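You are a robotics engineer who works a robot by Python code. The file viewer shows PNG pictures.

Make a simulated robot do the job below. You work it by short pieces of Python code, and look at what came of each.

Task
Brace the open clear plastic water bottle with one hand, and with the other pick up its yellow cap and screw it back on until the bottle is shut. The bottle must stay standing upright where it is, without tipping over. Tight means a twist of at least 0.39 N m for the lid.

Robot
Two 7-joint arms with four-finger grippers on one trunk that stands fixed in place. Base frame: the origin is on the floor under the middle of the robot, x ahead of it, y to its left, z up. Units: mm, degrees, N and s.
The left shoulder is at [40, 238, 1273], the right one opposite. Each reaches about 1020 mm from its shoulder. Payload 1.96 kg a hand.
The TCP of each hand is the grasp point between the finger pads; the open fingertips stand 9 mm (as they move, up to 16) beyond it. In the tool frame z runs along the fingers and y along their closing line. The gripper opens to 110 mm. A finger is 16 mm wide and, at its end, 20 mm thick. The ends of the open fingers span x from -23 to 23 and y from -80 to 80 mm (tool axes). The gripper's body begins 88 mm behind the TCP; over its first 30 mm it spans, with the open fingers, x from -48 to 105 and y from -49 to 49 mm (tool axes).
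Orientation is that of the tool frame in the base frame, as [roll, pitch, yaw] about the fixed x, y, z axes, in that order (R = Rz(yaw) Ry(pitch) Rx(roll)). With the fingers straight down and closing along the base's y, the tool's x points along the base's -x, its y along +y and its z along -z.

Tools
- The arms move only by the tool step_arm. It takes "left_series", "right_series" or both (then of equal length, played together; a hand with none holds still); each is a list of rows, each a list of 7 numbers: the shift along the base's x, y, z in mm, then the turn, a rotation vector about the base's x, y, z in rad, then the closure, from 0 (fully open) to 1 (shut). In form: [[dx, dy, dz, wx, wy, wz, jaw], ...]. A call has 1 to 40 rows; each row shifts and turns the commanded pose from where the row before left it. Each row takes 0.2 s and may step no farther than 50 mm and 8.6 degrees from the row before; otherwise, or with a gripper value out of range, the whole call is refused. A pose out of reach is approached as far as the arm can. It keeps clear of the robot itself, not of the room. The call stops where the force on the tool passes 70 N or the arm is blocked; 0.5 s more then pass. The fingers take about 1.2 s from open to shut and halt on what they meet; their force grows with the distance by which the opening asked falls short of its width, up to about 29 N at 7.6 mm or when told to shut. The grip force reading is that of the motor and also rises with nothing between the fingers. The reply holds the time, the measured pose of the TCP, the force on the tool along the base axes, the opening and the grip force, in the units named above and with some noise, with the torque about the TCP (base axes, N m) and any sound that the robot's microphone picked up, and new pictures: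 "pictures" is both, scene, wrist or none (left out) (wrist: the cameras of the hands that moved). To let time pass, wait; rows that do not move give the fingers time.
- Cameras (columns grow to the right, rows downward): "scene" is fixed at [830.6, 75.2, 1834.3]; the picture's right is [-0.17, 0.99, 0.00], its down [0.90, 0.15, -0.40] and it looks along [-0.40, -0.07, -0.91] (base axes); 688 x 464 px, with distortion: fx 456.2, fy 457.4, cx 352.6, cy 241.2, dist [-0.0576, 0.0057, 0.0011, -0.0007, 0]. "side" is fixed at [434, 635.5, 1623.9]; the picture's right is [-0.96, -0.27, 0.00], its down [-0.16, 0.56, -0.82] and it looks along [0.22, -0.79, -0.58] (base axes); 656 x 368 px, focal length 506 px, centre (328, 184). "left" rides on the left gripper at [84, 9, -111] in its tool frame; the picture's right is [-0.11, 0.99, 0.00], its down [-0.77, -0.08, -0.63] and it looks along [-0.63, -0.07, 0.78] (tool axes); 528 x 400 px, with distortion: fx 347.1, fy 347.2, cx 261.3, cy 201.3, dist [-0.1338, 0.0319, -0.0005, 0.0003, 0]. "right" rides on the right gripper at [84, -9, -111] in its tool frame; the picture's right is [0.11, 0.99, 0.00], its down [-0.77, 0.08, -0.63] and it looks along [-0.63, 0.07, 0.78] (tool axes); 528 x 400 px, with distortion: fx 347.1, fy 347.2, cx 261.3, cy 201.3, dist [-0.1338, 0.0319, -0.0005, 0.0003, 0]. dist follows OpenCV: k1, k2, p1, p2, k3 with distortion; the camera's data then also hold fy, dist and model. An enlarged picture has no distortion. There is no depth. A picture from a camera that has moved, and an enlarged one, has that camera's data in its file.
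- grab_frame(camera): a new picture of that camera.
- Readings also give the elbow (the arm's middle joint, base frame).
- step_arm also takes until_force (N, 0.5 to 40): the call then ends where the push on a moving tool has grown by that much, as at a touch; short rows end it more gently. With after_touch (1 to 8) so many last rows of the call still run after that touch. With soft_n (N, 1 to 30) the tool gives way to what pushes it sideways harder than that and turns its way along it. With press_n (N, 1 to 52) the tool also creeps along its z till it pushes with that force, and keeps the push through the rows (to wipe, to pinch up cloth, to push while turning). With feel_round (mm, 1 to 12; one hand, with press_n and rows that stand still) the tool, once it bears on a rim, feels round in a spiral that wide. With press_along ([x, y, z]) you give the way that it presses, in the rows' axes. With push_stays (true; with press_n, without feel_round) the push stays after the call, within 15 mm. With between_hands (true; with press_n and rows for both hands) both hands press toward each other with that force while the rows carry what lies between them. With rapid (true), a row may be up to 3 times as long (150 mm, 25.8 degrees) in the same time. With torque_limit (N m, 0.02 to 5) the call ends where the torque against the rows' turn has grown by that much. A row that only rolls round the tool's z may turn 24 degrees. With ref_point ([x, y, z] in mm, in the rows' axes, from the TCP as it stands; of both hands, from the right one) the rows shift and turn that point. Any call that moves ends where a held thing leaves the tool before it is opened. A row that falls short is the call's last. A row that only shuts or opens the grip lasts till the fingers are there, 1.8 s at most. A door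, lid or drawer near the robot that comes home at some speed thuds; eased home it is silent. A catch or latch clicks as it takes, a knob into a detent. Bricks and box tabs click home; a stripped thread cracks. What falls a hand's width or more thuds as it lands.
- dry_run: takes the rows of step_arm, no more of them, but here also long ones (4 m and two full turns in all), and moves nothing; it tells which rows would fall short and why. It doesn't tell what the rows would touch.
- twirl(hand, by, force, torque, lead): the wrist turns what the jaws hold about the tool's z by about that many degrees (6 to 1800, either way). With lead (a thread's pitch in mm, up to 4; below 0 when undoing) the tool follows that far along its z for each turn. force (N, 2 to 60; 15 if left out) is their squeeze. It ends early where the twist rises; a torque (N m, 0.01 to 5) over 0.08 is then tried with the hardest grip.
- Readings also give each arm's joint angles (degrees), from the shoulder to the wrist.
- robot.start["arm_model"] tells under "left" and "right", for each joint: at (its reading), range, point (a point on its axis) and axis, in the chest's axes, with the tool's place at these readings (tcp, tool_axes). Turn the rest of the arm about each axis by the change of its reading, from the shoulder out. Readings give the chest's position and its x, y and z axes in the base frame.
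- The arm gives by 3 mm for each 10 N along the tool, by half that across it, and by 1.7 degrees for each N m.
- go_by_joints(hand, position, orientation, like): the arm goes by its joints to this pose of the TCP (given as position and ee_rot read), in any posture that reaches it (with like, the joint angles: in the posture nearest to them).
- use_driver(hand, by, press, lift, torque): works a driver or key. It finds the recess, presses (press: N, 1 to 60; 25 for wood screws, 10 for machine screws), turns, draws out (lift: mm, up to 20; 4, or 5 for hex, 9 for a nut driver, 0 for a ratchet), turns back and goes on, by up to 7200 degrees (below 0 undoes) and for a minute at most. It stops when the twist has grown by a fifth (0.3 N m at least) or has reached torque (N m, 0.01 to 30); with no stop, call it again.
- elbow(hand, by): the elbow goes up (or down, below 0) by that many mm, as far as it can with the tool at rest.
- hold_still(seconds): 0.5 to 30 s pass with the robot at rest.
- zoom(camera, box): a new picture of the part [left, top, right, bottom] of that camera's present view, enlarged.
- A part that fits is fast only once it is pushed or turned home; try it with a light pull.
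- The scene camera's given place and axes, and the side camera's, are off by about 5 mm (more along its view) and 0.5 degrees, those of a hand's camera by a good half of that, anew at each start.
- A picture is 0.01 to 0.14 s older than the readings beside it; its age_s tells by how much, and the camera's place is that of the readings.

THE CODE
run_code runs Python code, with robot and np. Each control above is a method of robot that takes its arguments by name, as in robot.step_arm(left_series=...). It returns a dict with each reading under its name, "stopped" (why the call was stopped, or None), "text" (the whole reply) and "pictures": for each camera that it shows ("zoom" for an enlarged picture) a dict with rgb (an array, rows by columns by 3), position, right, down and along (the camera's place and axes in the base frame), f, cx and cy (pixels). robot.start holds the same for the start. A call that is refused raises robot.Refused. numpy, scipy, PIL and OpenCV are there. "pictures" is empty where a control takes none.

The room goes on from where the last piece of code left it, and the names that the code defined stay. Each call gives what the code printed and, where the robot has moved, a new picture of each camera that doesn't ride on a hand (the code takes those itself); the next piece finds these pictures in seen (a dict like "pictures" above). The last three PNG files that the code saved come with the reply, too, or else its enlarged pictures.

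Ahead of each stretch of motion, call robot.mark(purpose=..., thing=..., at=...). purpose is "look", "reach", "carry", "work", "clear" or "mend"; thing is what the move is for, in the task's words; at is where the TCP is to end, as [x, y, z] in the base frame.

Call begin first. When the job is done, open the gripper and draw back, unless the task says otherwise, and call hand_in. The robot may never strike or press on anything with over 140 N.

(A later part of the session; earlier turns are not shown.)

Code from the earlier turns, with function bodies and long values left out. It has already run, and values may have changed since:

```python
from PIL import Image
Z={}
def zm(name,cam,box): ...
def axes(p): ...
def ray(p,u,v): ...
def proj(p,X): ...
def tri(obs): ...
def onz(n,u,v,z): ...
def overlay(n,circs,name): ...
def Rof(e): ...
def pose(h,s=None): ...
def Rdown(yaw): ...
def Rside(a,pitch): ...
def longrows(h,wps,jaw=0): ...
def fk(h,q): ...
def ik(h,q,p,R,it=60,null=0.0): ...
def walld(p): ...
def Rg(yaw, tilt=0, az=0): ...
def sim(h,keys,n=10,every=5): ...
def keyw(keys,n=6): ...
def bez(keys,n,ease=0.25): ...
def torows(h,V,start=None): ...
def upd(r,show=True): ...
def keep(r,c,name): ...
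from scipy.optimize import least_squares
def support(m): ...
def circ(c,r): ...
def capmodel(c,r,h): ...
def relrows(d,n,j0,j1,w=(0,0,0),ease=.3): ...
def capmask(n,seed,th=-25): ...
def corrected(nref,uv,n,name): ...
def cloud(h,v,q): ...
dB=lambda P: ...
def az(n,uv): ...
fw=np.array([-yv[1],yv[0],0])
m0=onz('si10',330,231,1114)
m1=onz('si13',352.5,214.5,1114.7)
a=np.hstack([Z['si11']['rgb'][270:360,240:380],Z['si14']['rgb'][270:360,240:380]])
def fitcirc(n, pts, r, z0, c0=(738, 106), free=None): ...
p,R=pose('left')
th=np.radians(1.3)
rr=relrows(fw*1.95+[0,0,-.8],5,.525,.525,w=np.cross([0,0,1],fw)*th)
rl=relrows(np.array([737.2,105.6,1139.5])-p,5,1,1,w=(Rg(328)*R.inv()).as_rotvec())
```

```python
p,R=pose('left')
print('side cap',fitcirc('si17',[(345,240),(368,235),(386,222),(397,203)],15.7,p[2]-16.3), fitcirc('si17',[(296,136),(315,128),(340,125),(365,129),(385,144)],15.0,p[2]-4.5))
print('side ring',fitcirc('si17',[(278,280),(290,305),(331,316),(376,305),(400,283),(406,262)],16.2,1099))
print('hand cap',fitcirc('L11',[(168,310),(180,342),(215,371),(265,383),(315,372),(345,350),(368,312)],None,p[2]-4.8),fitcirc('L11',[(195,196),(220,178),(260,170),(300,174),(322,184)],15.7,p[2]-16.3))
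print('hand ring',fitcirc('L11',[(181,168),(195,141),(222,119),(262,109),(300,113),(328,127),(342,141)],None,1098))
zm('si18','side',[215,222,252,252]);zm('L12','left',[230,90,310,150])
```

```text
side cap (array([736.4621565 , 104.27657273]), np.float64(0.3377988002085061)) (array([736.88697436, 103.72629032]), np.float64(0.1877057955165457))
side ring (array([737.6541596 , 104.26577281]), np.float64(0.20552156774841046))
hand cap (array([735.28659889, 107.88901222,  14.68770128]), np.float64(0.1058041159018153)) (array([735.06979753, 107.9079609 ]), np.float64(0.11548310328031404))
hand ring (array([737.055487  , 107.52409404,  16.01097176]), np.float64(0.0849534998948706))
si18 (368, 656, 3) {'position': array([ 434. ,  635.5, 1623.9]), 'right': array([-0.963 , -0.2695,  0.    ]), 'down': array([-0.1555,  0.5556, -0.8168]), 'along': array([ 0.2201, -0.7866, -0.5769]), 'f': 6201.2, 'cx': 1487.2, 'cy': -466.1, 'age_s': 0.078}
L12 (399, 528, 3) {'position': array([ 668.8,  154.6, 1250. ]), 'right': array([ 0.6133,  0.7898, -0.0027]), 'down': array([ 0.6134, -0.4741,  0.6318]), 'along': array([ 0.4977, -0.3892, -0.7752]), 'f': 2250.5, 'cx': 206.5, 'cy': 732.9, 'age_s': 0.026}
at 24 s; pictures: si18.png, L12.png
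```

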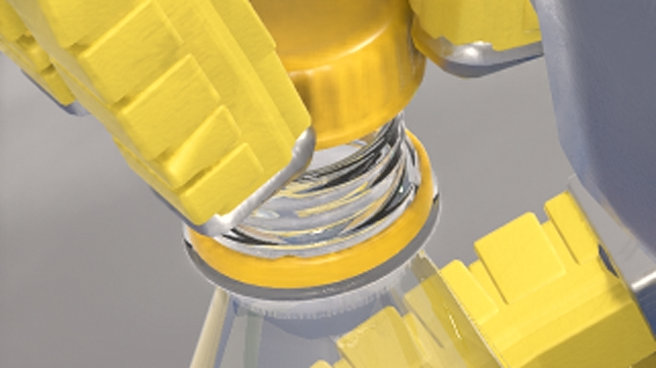

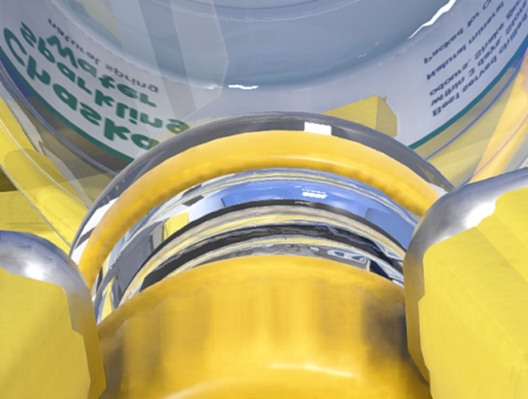

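```python
robot.mark(purpose='carry',thing='yellow cap',at=[735.8,104.8,1124])
rows=[[.9,0,-3,0,0,0,1],[.5,0,-3,0,0,0,1]]+[[0,0,-1.5,0,0,0,1]]*11
r=upd(robot.step_arm(left_series=rows,until_force=4,pictures='wrist'))
zm('L13','left',[190,70,350,210]);zm('si19','side',[205,215,260,255])
```

```text
time_s: 26.9
left_position: [736.8, 102.9, 1122.2]
left_ee_rot: [-179.9, 0.2, 148.2]
left_ft_force: [0.7, -0.2, 1.1]
left_moment: [0.01, 0.04, -0.01]
left_gripper_width: 18.2
left_finger_force: 23.6
left_joint angles: [89.8, 14.7, -75.4, 60.6, -143.3, 128.4, 147.4]
left_elbow: [476.8, 322.4, 1280.1]
right_position: [745.0, 117.5, 984.8]
right_ee_rot: [179.9, -74.0, 58.2]
right_ft_force: [0.4, 0.6, -0.1]
right_moment: [0.0, -0.06, 0.01]
right_gripper_width: 59.8
right_finger_force: 24.3
right_joint angles: [36.4, -4.4, -20.8, 78.8, -143.3, 61.5, -57.5]
right_elbow: [326.6, -192.3, 934.6]
left joints allow a turn about the tool's z of: [330.0, -30.0]
chest position: [0.0, 0.9, 1272.6]
chest axes: [[1.0, 0.0, -0.0001], [0.0, 1.0, 0.0], [0.0001, 0.0, 1.0]]
stopped in row 12 (left hand): the force on the tool changed by as much as was asked; the commanded pose now lies on the row's line, as far along as the tool got
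L13 (399, 528, 3) {'position': array([ 671.4,  155.9, 1233.8]), 'right': array([ 0.6128,  0.7902, -0.0011]), 'down': array([ 0.6134, -0.4747,  0.6312]), 'along': array([ 0.4983, -0.3874, -0.7757]), 'f': 964.3, 'cx': 238.8, 'cy': 374.7, 'age_s': 0.049}
si19 (368, 656, 3) {'position': array([ 434. ,  635.5, 1623.9]), 'right': array([-0.963 , -0.2695,  0.    ]), 'down': array([-0.1555,  0.5556, -0.8168]), 'along': array([ 0.2201, -0.7866, -0.5769]), 'f': 4650.9, 'cx': 1206.6, 'cy': -285.2, 'age_s': 0.068}
at 27 s; pictures: scene, side, L13.png, si19.png
```

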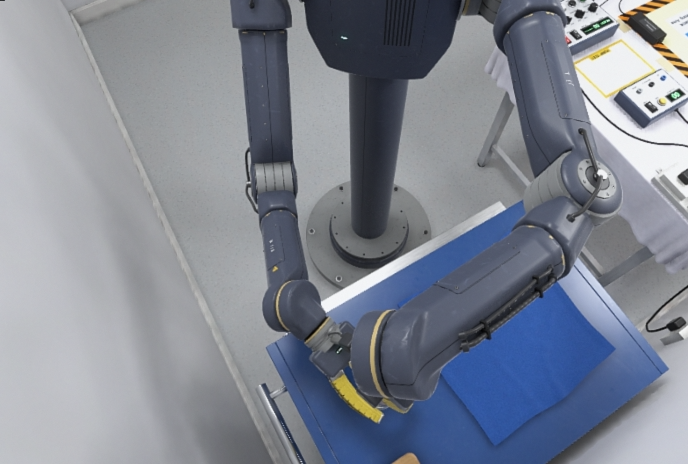

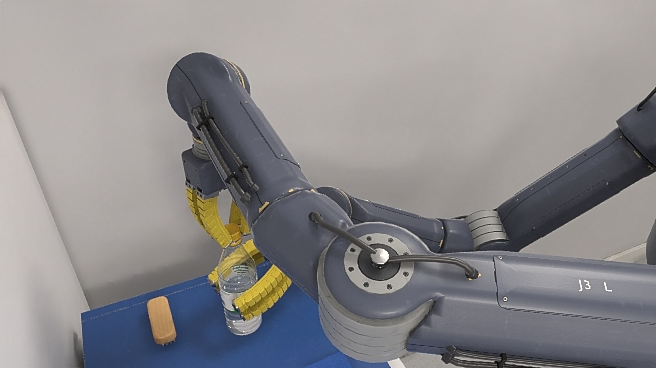

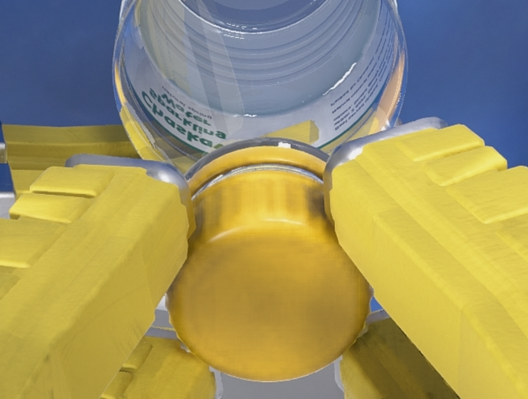

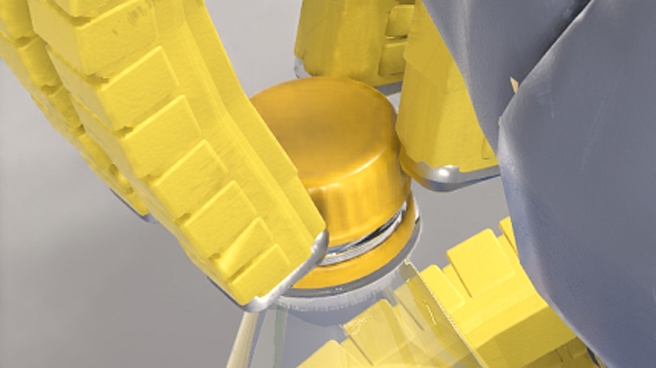

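```python
robot.mark(purpose='work',thing='yellow cap',at=[736.8,103,1119.5])
rows=[[0,0,0,0,0,-float(np.radians(10)),1]]*31
r=upd(robot.step_arm(left_series=rows,press_n=5,torque_limit=0.2,pictures='wrist'))
zm('R14z','right',[130,90,430,350]);zm('L14','left',[190,70,350,210]);zm('si20','side',[205,215,260,255])
```

```text
time_s: 32.8
left_position: [736.6, 102.9, 1119.6]
left_ee_rot: [-179.9, -0.4, -103.9]
left_ft_force: [-0.6, -1.6, 1.3]
left_moment: [-0.03, 0.06, -0.24]
left_gripper_width: 18.4
left_finger_force: 23.9
left_joint angles: [102.8, 15.0, -104.8, 61.1, -105.9, 103.8, -92.5]
left_elbow: [465.7, 321.2, 1364.2]
right_position: [745.4, 118.8, 985.2]
right_ee_rot: [179.6, -73.7, 58.5]
right_ft_force: [0.8, 2.2, 0.1]
right_moment: [-0.05, -0.04, 0.2]
right_gripper_width: 58.2
right_finger_force: 19.0
right_joint angles: [36.6, -4.4, -20.9, 78.6, -143.6, 61.6, -57.4]
right_elbow: [329.5, -192.2, 941.3]
left joints allow a turn about the tool's z of: [80.0, -280.0]
chest position: [-0.1, 0.7, 1272.6]
chest axes: [[1.0, -0.0001, 0.0], [0.0001, 1.0, 0.0001], [0.0, -0.0001, 1.0]]
stopped in row 27 (left hand): the torque grew by the amount asked; the commanded pose is now the measured one
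R14z (399, 528, 3) {'position': array([ 693.9,   50.8, 1095.8]), 'right': array([ 0.8602, -0.499 ,  0.1052]), 'down': array([-0.362 , -0.7426, -0.5634]), 'along': array([ 0.3593,  0.4466, -0.8195]), 'f': 505.7, 'cx': 233.9, 'cy': 169.6, 'age_s': 0.023}
L14 (399, 528, 3) {'position': array([ 707.9,   25. , 1232.6]), 'right': array([-0.9393,  0.3433, -0.002 ]), 'down': array([0.2673, 0.7349, 0.6233]), 'along': array([ 0.2155,  0.5849, -0.782 ]), 'f': 964.3, 'cx': 238.8, 'cy': 374.7, 'age_s': 0.022}
si20 (368, 656, 3) {'position': array([ 434. ,  635.5, 1623.9]), 'right': array([-0.963 , -0.2695,  0.    ]), 'down': array([-0.1555,  0.5556, -0.8168]), 'along': array([ 0.2201, -0.7866, -0.5769]), 'f': 4650.9, 'cx': 1206.6, 'cy': -285.2, 'age_s': 0.041}
at 33 s; pictures: scene, side, R14z.png, L14.png, si20.png
```

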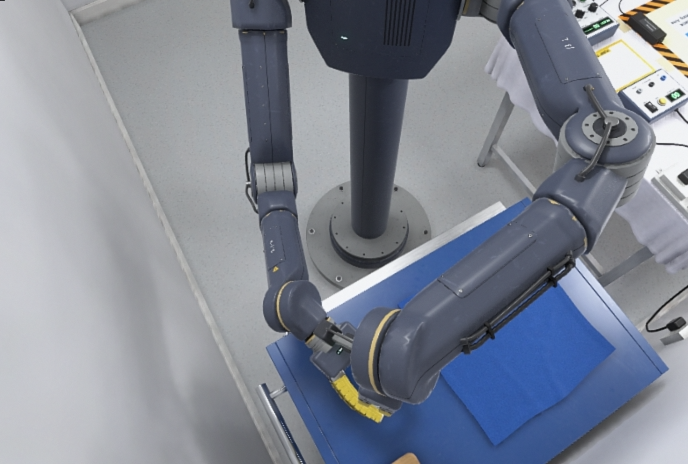

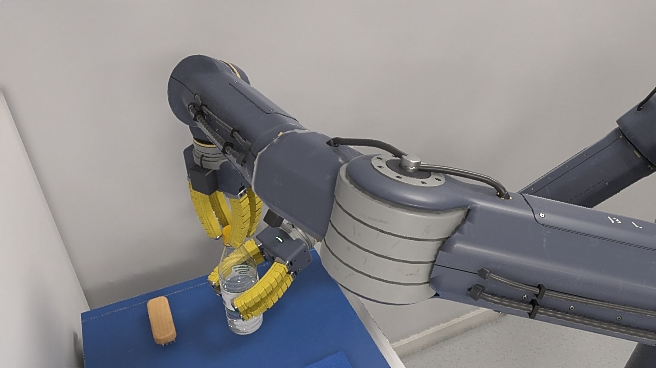

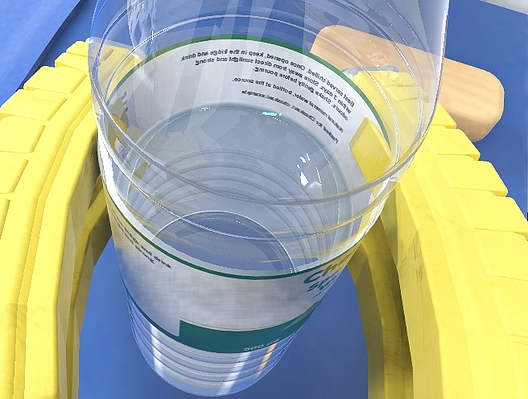

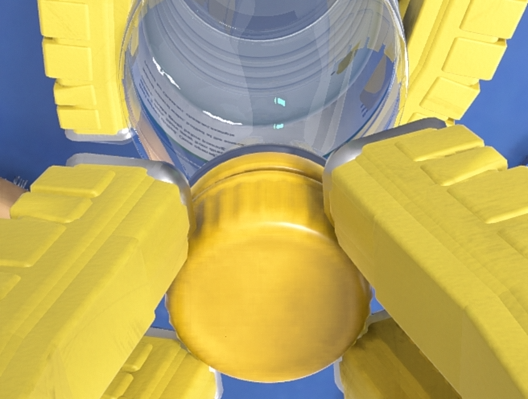

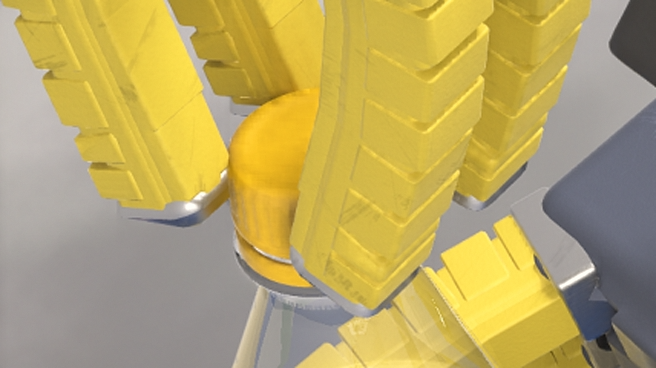

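```python
rows=[[0,0,0,0,0,-float(np.radians(1.35)),1]]*6+[[0,0,0,0,0,0,1]]*2
r=upd(robot.step_arm(left_series=rows,torque_limit=0.75,pictures='wrist'))
zm('R15z','right',[130,90,430,350]);zm('L15','left',[190,70,350,210]);zm('si21','side',[190,200,310,345])
```

```text
time_s: 35.1
left_position: [736.7, 104.6, 1121.2]
left_ee_rot: [-180.0, -0.6, -111.1]
left_ft_force: [-0.7, -2.0, 3.8]
left_mean force: [-1.21, -1.73, 2.36]
left_moment: [-0.02, 0.08, 0.22]
left_gripper_width: 18.1
left_finger_force: 23.2
left_joint angles: [102.9, 14.8, -105.3, 60.6, -105.1, 103.6, -100.1]
left_elbow: [467.5, 321.0, 1362.8]
right_position: [745.1, 118.8, 984.3]
right_ee_rot: [-179.3, -73.9, 56.5]
right_ft_force: [1.7, 3.6, 2.4]
right_mean force: [1.99, 3.82, 1.55]
right_moment: [0.08, 0.07, -0.24]
right_gripper_width: 57.1
right_finger_force: 13.2
right_joint angles: [36.2, -4.8, -20.6, 79.0, -144.5, 61.2, -56.3]
right_elbow: [324.7, -188.8, 938.4]
left joints allow a turn about the tool's z of: [70.0, -290.0]
chest position: [-0.3, 1.0, 1272.6]
chest axes: [[1.0, 0.0001, 0.0001], [-0.0001, 1.0, 0.0], [-0.0001, 0.0, 1.0]]
R15z (399, 528, 3) {'position': array([ 691.9,   51.3, 1095.9]), 'right': array([ 0.8527, -0.5131,  0.0984]), 'down': array([-0.3754, -0.7328, -0.5675]), 'along': array([ 0.3633,  0.447 , -0.8175]), 'f': 505.7, 'cx': 233.9, 'cy': 169.6, 'age_s': 0.048}
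L15 (399, 528, 3) {'position': array([ 699.6,   31.5, 1232.2]), 'right': array([-0.8891,  0.4578, -0.0016]), 'down': array([0.3578, 0.697 , 0.6214]), 'along': array([ 0.2856,  0.5519, -0.7835]), 'f': 964.3, 'cx': 238.8, 'cy': 374.7, 'age_s': 0.047}
si21 (368, 656, 3) {'position': array([ 434. ,  635.5, 1623.9]), 'right': array([-0.963 , -0.2695,  0.    ]), 'down': array([-0.1555,  0.5556, -0.8168]), 'along': array([ 0.2201, -0.7866, -0.5769]), 'f': 1283.0, 'cx': 526.0, 'cy': -40.6, 'age_s': 0.066}
at 35 s; pictures: scene, side, R15z.png, L15.png, si21.png
```

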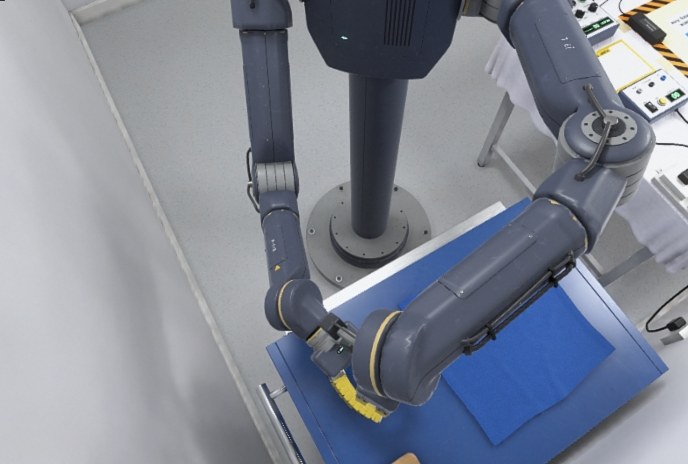

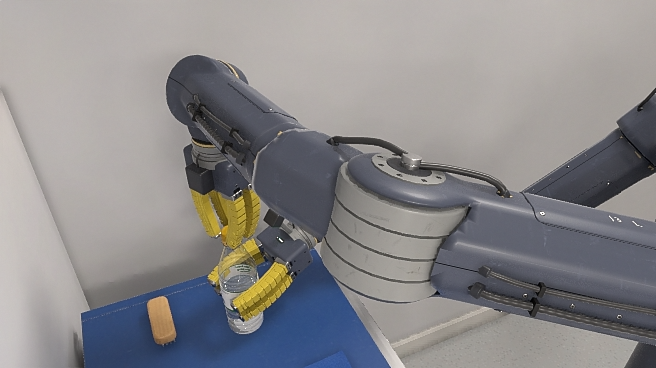

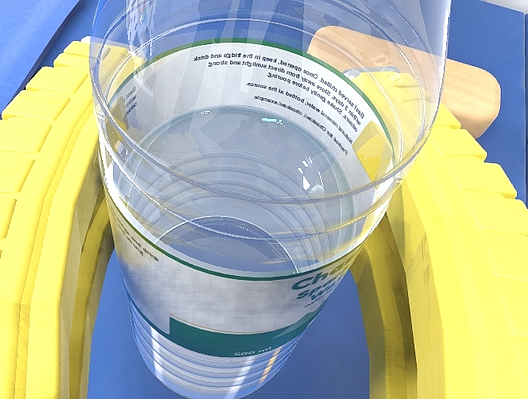

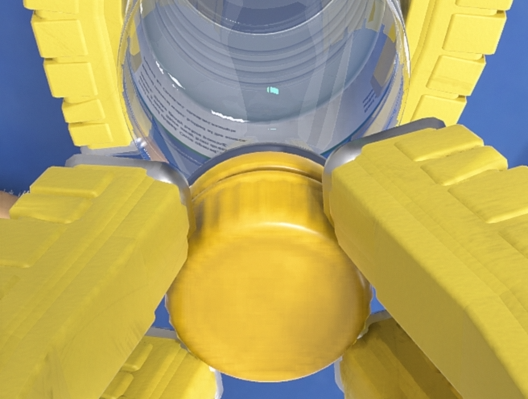

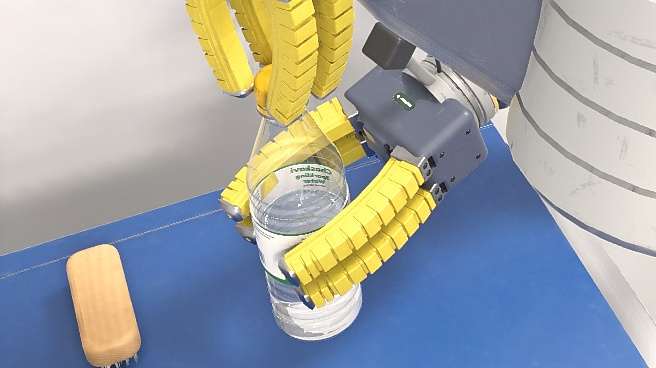

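```python
a=np.vstack([Z[n]['rgb'][280:350,240:380] for n in ('si11','si16','si21')])
Image.fromarray(a).resize((700,1050),Image.BICUBIC).save('o1.png')
zm('si22','side',[205,215,260,255])
keep(robot.grab_frame(camera='left'),'left','L15w')
for n,pts in [('R8z',[(135,325),(160,361),(185,376),(215,382),(250,373),(277,350)]),('R11z',[(135,328),(160,365),(185,380),(215,385),(250,376),(279,352)]),('R15z',[(131,335),(155,377),(180,394),(215,399.5),(250,391),(280,362)])]:
    print(n,fitcirc(n,pts,None,905))
```

```text
si22 (368, 656, 3) {'position': array([ 434. ,  635.5, 1623.9]), 'right': array([-0.963 , -0.2695,  0.    ]), 'down': array([-0.1555,  0.5556, -0.8168]), 'along': array([ 0.2201, -0.7866, -0.5769]), 'f': 4650.9, 'cx': 1206.6, 'cy': -285.2, 'age_s': 0.066}
R8z (array([738.34743498, 107.07393645,  31.41920698]), np.float64(0.16087559442666494))
R11z (array([737.73142127, 105.27542621,  31.74126267]), np.float64(0.06945536290302468))
R15z (array([734.79644897, 102.29969679,  31.16723777]), np.float64(0.12216548880960691))
at 35 s; pictures: o1.png, si22.png, L15w.png
```

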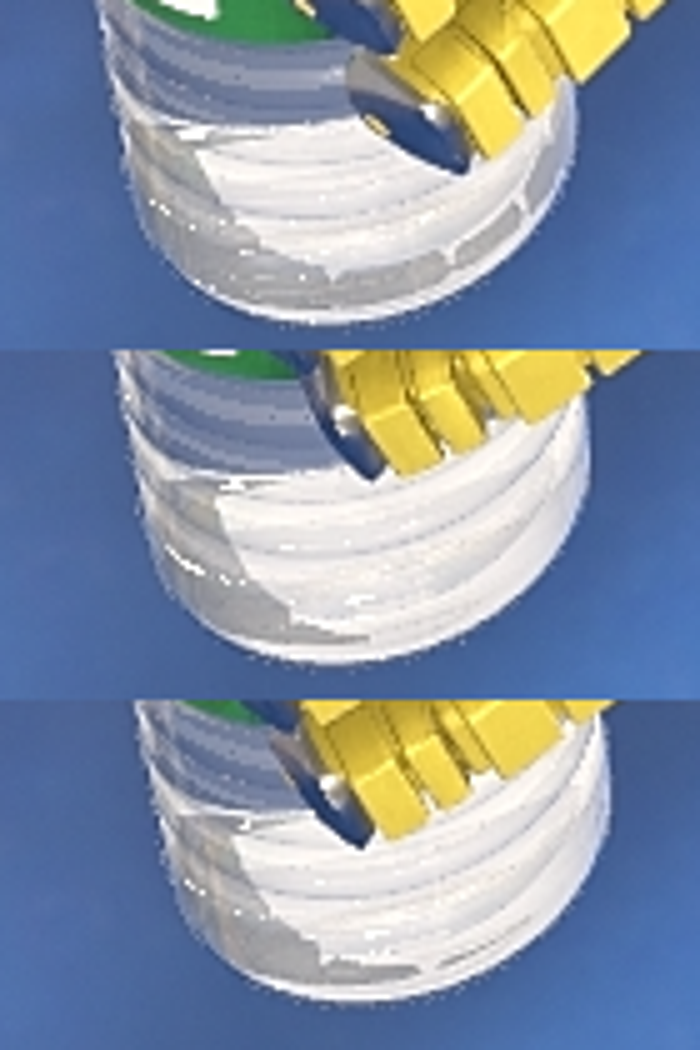

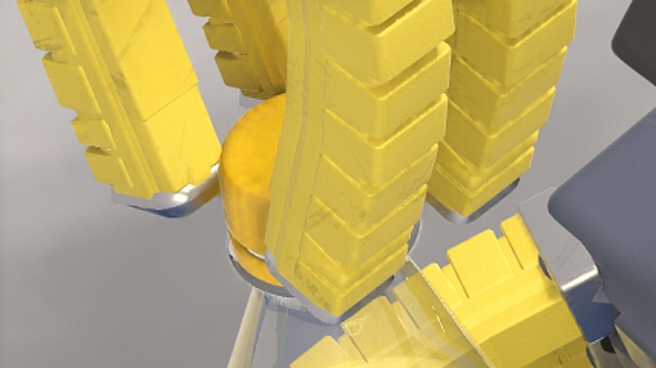

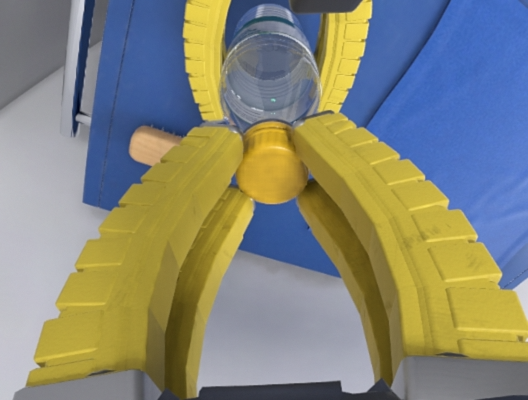

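```python
p,R=pose('right')
robot.mark(purpose='work',thing='water bottle',at=[float(x) for x in p+2.2*fw])
rr=[[float(fw[0]*.75),float(fw[1]*.75),0,0,0,0,j] for j in (.58,1,1)]+[[0,0,0,0,0,0,1]]*2
r=upd(robot.step_arm(right_series=rr,pictures='wrist'))
zm('R16z','right',[130,90,430,350]);zm('L16','left',[190,70,350,210]);zm('si23','side',[190,200,310,345])
```

```text
time_s: 36.5
left_position: [736.7, 104.6, 1121.3]
left_ee_rot: [-180.0, -0.6, -111.0]
left_ft_force: [-0.2, -0.1, 2.1]
left_mean force: [-0.42, -0.33, 2.72]
left_moment: [-0.01, 0.06, 0.29]
left_gripper_width: 18.1
left_finger_force: 24.0
left_joint angles: [102.9, 14.8, -105.3, 60.6, -105.2, 103.6, -100.0]
left_elbow: [467.5, 321.0, 1362.8]
right_position: [745.8, 118.4, 985.1]
right_ee_rot: [-179.9, -74.1, 57.1]
right_ft_force: [1.2, -1.3, 3.0]
right_mean force: [0.34, -0.41, 2.23]
right_moment: [0.01, -0.09, -0.3]
right_gripper_width: 55.9
right_finger_force: 20.5
right_joint angles: [36.2, -4.8, -20.6, 78.9, -144.4, 60.8, -56.5]
right_elbow: [322.7, -191.0, 935.4]
right joints allow a turn about the tool's z of: [50.0, -230.0]
chest position: [-0.3, 0.8, 1272.6]
chest axes: [[1.0, -0.0001, 0.0002], [0.0001, 1.0, 0.0001], [-0.0002, -0.0001, 1.0]]
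R16z (399, 528, 3) {'position': array([ 693.4,   53.3, 1096.2]), 'right': array([ 0.851 , -0.5148,  0.1038]), 'down': array([-0.3732, -0.7318, -0.5703]), 'along': array([ 0.3696,  0.4466, -0.8149]), 'f': 505.7, 'cx': 233.9, 'cy': 169.6, 'age_s': 0.052}
L16 (399, 528, 3) {'position': array([ 699.7,   31.4, 1232.2]), 'right': array([-0.8902,  0.4555, -0.0016]), 'down': array([0.3559, 0.6975, 0.6219]), 'along': array([ 0.2845,  0.5531, -0.7831]), 'f': 964.3, 'cx': 238.8, 'cy': 374.7, 'age_s': 0.052}
si23 (368, 656, 3) {'position': array([ 434. ,  635.5, 1623.9]), 'right': array([-0.963 , -0.2695,  0.    ]), 'down': array([-0.1555,  0.5556, -0.8168]), 'along': array([ 0.2201, -0.7866, -0.5769]), 'f': 1283.0, 'cx': 526.0, 'cy': -40.6, 'age_s': 0.07}
at 37 s; pictures: scene, side, R16z.png, L16.png, si23.png
```

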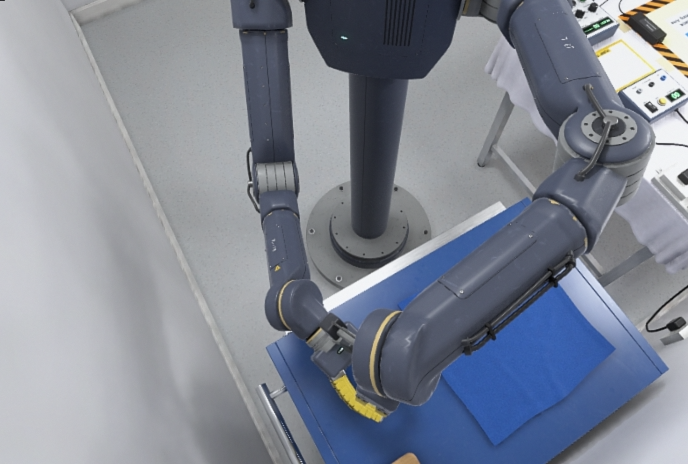

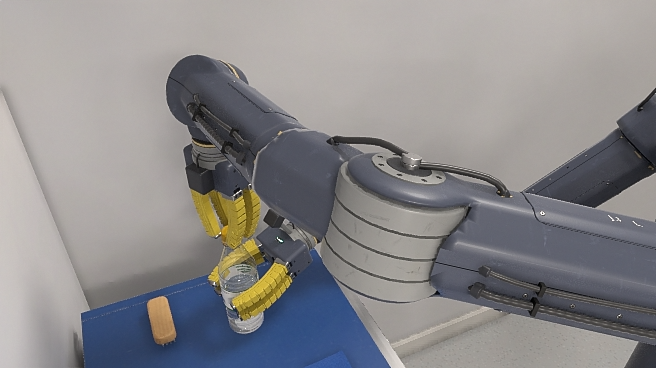

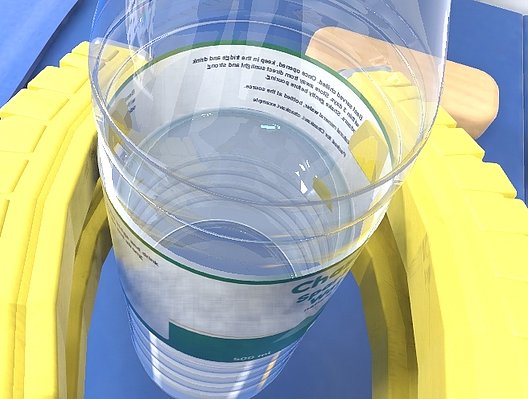

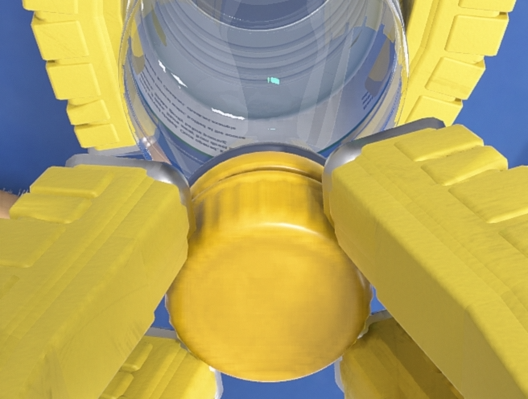

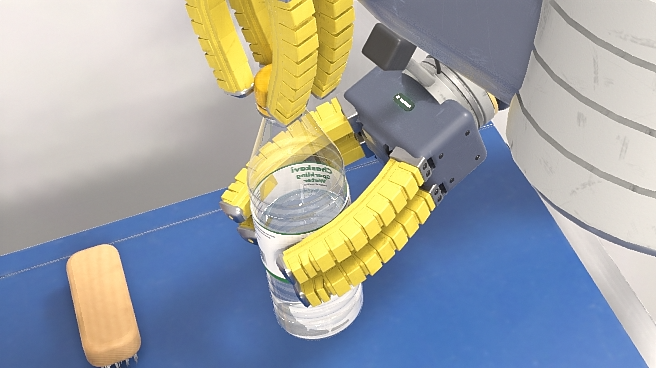

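```python
robot.mark(purpose='work',thing='yellow cap',at=[736.7,104.6,1120])
rows=[[0,0,0,0,0,-float(np.radians(1.2)),1]]*10+[[0,0,0,0,0,0,1]]*2
r=upd(robot.step_arm(left_series=rows,press_n=10,torque_limit=0.32,pictures='wrist'))
zm('R17z','right',[130,90,430,350]);zm('L17','left',[190,70,350,210]);zm('si24','side',[190,200,310,345])
```

```text
time_s: 41.5
left_position: [736.3, 106.2, 1119.2]
left_ee_rot: [-179.9, -0.5, -122.4]
left_ft_force: [-2.8, -2.2, 9.7]
left_mean force: [-2.59, -2.07, 9.85]
left_moment: [-0.01, 0.01, 0.59]
left_gripper_width: 19.2
left_finger_force: 26.5
left_joint angles: [103.2, 14.7, -106.0, 60.6, -104.3, 103.0, -111.2]
left_elbow: [466.6, 319.5, 1366.8]
right_position: [745.0, 120.5, 984.3]
right_ee_rot: [-178.9, -74.0, 55.6]
right_ft_force: [4.6, 3.8, 3.0]
right_mean force: [3.94, 3.27, 3.06]
right_moment: [-0.02, 0.03, -0.53]
right_gripper_width: 54.4
right_finger_force: 22.9
right_joint angles: [36.1, -5.0, -20.6, 78.9, -145.1, 60.8, -55.7]
right_elbow: [321.7, -188.5, 933.6]
left joints allow a turn about the tool's z of: [60.0, -300.0]
chest position: [-0.6, 0.9, 1272.6]
chest axes: [[1.0, 0.0, 0.0004], [0.0, 1.0, 0.0], [-0.0004, 0.0, 1.0]]
R17z (399, 528, 3) {'position': array([ 692.4,   54. , 1095.6]), 'right': array([ 0.8489, -0.5197,  0.0963]), 'down': array([-0.3813, -0.7284, -0.5693]), 'along': array([ 0.3659,  0.4466, -0.8165]), 'f': 505.7, 'cx': 233.9, 'cy': 169.6, 'age_s': 0.036}
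L17 (399, 528, 3) {'position': array([ 684.9,   38.4, 1232.8]), 'right': array([-0.7812,  0.6243, -0.0027]), 'down': array([0.4864, 0.6113, 0.6243]), 'along': array([ 0.3914,  0.4864, -0.7812]), 'f': 964.3, 'cx': 238.8, 'cy': 374.7, 'age_s': 0.035}
si24 (368, 656, 3) {'position': array([ 434. ,  635.5, 1623.9]), 'right': array([-0.963 , -0.2695,  0.    ]), 'down': array([-0.1555,  0.5556, -0.8168]), 'along': array([ 0.2201, -0.7866, -0.5769]), 'f': 1283.0, 'cx': 526.0, 'cy': -40.6, 'age_s': 0.087}
at 42 s; pictures: scene, side, R17z.png, L17.png, si24.png
```

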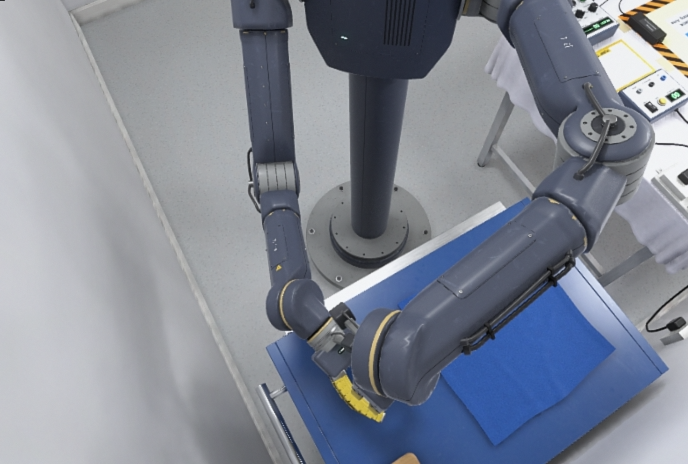

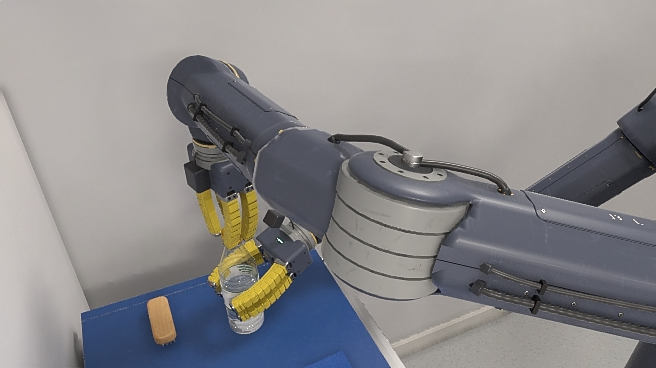

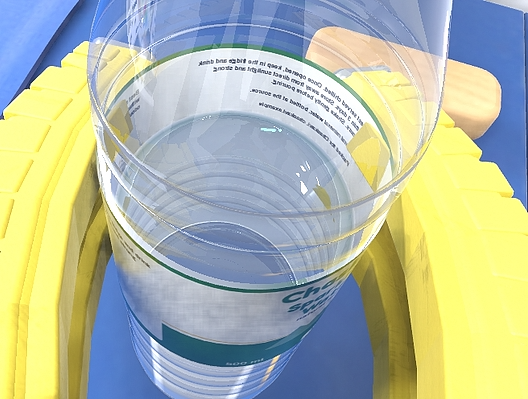

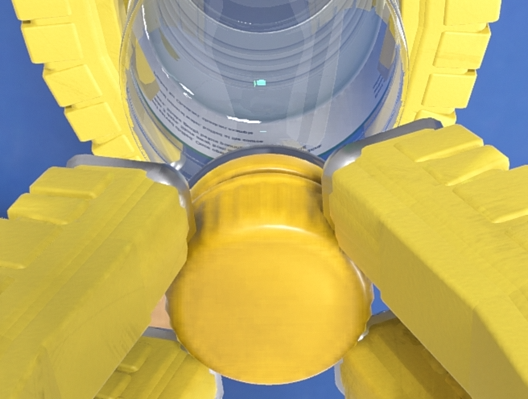

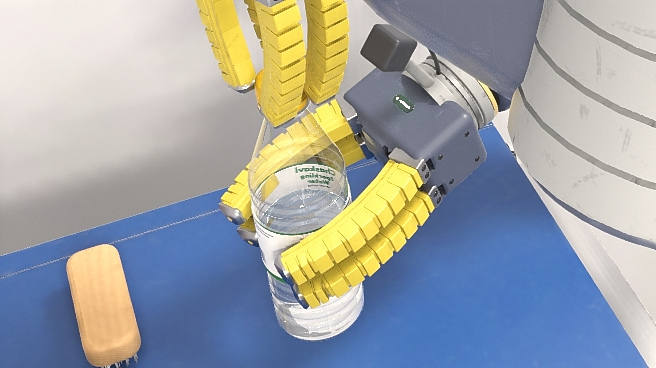

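```python
p,R=pose('left');yw=57.6
V=bez([(*p,yw,0,0,.5),(p[0],p[1],1185,yw,0,0,.4),(715,125,1200,yw-5,0,0,.15),(600,200,1230,yw-15,0,0,0)],11)
rl=[[0,0,0,0,0,0,j] for j in (.75,.6,.5,.5)]+torows('left',V)
d=robot.dry_run(left_series=rl)['text'];print(d)
if 'every row' in d:
    robot.mark(purpose='clear',thing='yellow cap',at=[600,200,1230])
    r=upd(robot.step_arm(left_series=rl,pictures='wrist'))
    keep(r,'left','L18')
    u=proj(Z['L18'],[736,104,1108])[0];print(u)
    zm('si25','side',[205,215,260,255])
    zm('sc5','scene',[350,355,415,418])
```

```text
left max step 36.7 2.8
every row is in reach
time_s: 45.9
left_position: [601.3, 198.4, 1227.4]
left_ee_rot: [-179.7, 0.1, -138.7]
left_ft_force: [0.6, -0.4, 1.4]
left_moment: [-0.04, -0.02, 0.02]
left_gripper_width: 109.2
left_finger_force: 0.0
left_joint angles: [118.2, 34.9, -105.9, 93.9, -102.2, 108.5, -117.7]
left_elbow: [379.6, 465.3, 1444.0]
right_position: [745.8, 119.5, 984.8]
right_ee_rot: [-179.1, -73.9, 56.8]
right_ft_force: [-0.3, -0.2, 0.3]
right_moment: [0.03, -0.02, -0.01]
right_gripper_width: 54.0
right_finger_force: 21.2
right_joint angles: [36.4, -4.6, -20.8, 78.7, -143.8, 61.3, -56.8]
right_elbow: [324.7, -190.3, 938.8]
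left joints allow a turn about the tool's z of: [50.0, -320.0]
chest position: [-0.1, 0.9, 1272.6]
chest axes: [[1.0, -0.0001, 0.0], [0.0001, 1.0, 0.0], [0.0, 0.0, 1.0]]
[ 69.80689669 154.13604932]
si25 (368, 656, 3) {'position': array([ 434. ,  635.5, 1623.9]), 'right': array([-0.963 , -0.2695,  0.    ]), 'down': array([-0.1555,  0.5556, -0.8168]), 'along': array([ 0.2201, -0.7866, -0.5769]), 'f': 4650.9, 'cx': 1206.6, 'cy': -285.2, 'age_s': 0.035}
sc5 (459, 688, 3) {'position': array([ 830.6,   75.2, 1834.3]), 'right': array([-0.1658,  0.9862,  0.    ]), 'down': array([ 0.9019,  0.1516, -0.4045]), 'along': array([-0.3989, -0.067 , -0.9146]), 'f': 3267.5, 'cx': 127.5, 'cy': -815.2, 'age_s': 0.04}
at 46 s; pictures: scene, side, L18.png, si25.png, sc5.png
```

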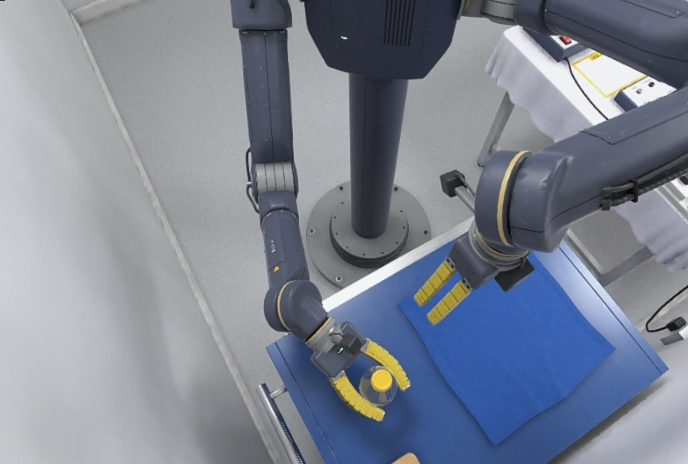

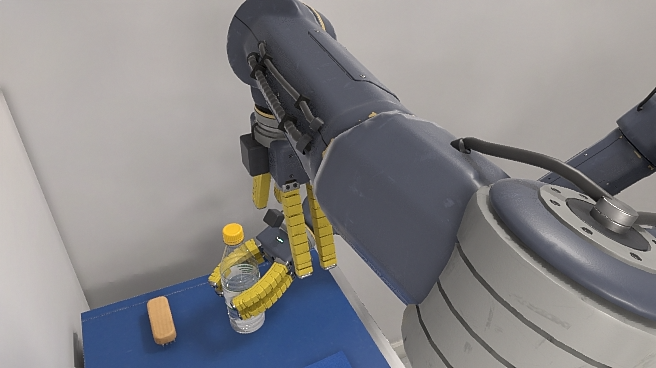

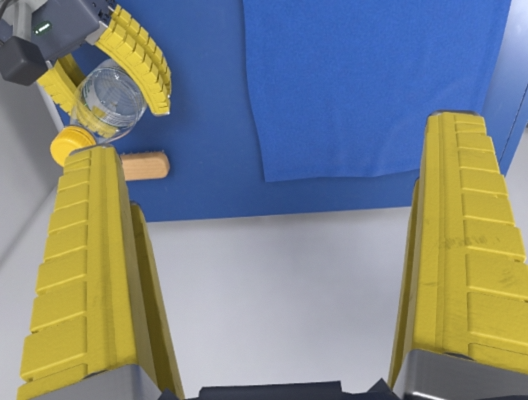

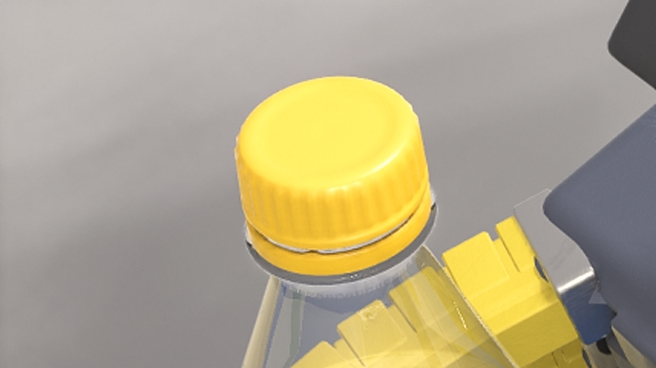

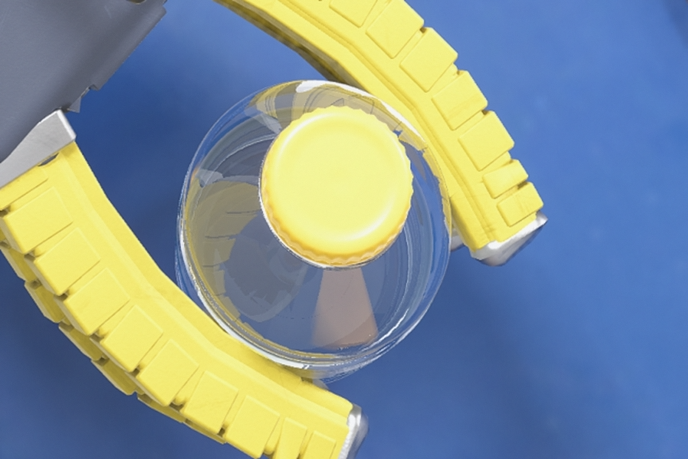

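```python
p,R=pose('right');d=-fw*140+[0,0,35]
rr=[[0,0,0,0,0,0,j] for j in (.54,.5,.46,.4,.3,.18,.08)]+relrows(d,9,0,0)
t=robot.dry_run(right_series=rr)['text'];print(t)
if 'every row' in t:
    robot.mark(purpose='clear',thing='water bottle',at=[float(x) for x in p+d])
    r=upd(robot.step_arm(right_series=rr,pictures='wrist'))
    zm('sc6','scene',[350,362,410,418]);zm('si26','side',[180,215,330,345]);zm('si27','side',[200,220,265,260])
```

```text
every row is in reach
time_s: 51.0
left_position: [601.1, 198.1, 1227.0]
left_ee_rot: [-179.9, 0.1, -138.6]
left_ft_force: [0.3, -0.1, -0.2]
left_moment: [-0.04, 0.0, 0.04]
left_gripper_width: 109.2
left_finger_force: 0.0
left_joint angles: [118.2, 34.8, -106.0, 93.7, -102.1, 108.6, -117.8]
left_elbow: [383.6, 465.9, 1448.0]
right_position: [670.6, -0.0, 1019.5]
right_ee_rot: [-179.4, -74.0, 57.0]
right_ft_force: [0.5, -0.2, 0.0]
right_moment: [0.0, 0.0, 0.0]
right_gripper_width: 109.5
right_finger_force: 0.1
right_joint angles: [28.9, 8.5, -17.8, 102.0, -142.7, 72.1, -50.5]
right_elbow: [280.7, -293.6, 903.1]
right joints allow a turn about the tool's z of: [100.0, -220.0]
chest position: [-0.1, 0.9, 1272.6]
chest axes: [[1.0, 0.0, 0.0], [0.0, 1.0, 0.0], [0.0, 0.0, 1.0]]
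sc6 (459, 688, 3) {'position': array([ 830.6,   75.2, 1834.3]), 'right': array([-0.1658,  0.9862,  0.    ]), 'down': array([ 0.9019,  0.1516, -0.4045]), 'along': array([-0.3989, -0.067 , -0.9146]), 'f': 3671.6, 'cx': 120.9, 'cy': -972.7, 'age_s': 0.09}
si26 (368, 656, 3) {'position': array([ 434. ,  635.5, 1623.9]), 'right': array([-0.963 , -0.2695,  0.    ]), 'down': array([-0.1555,  0.5556, -0.8168]), 'along': array([ 0.2201, -0.7866, -0.5769]), 'f': 1431.1, 'cx': 534.6, 'cy': -87.8, 'age_s': 0.086}
si27 (368, 656, 3) {'position': array([ 434. ,  635.5, 1623.9]), 'right': array([-0.963 , -0.2695,  0.    ]), 'down': array([-0.1555,  0.5556, -0.8168]), 'along': array([ 0.2201, -0.7866, -0.5769]), 'f': 4650.9, 'cx': 1206.6, 'cy': -331.2, 'age_s': 0.086}
at 51 s; pictures: scene, side, sc6.png, si26.png, si27.png
```

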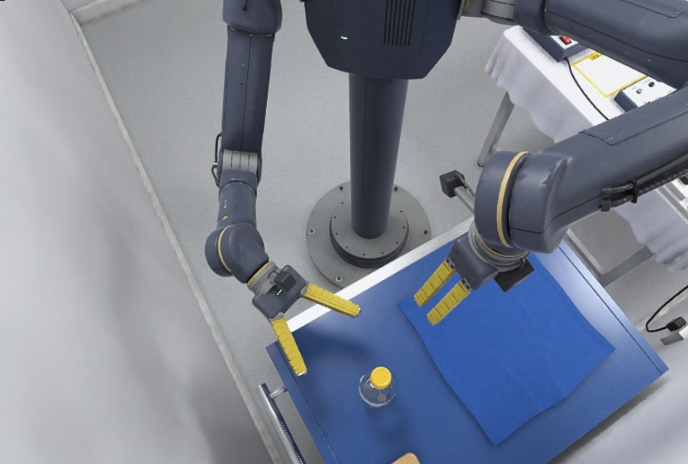

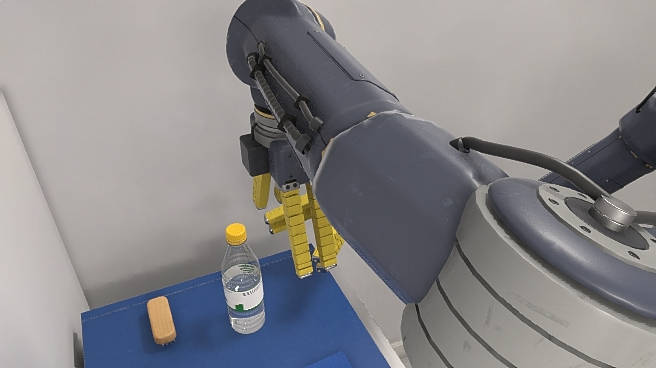

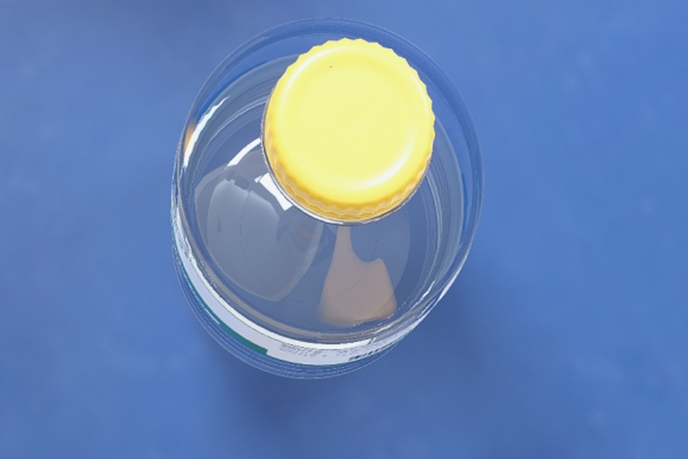

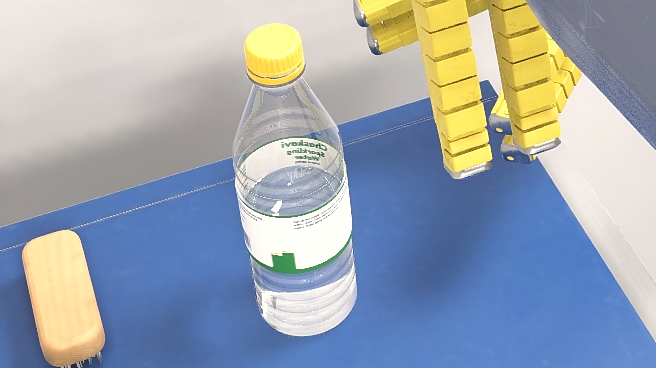

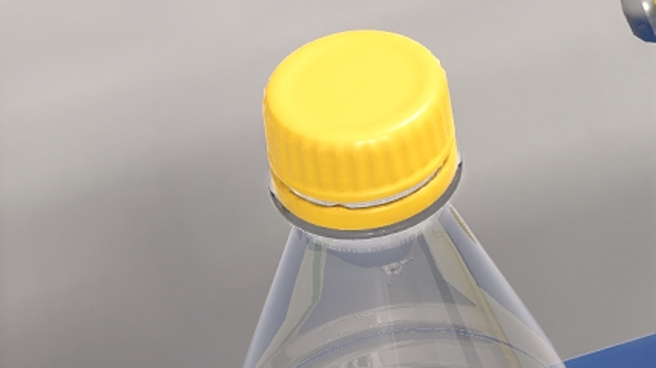

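Request:
hand_in()

```text
Handed in.
```

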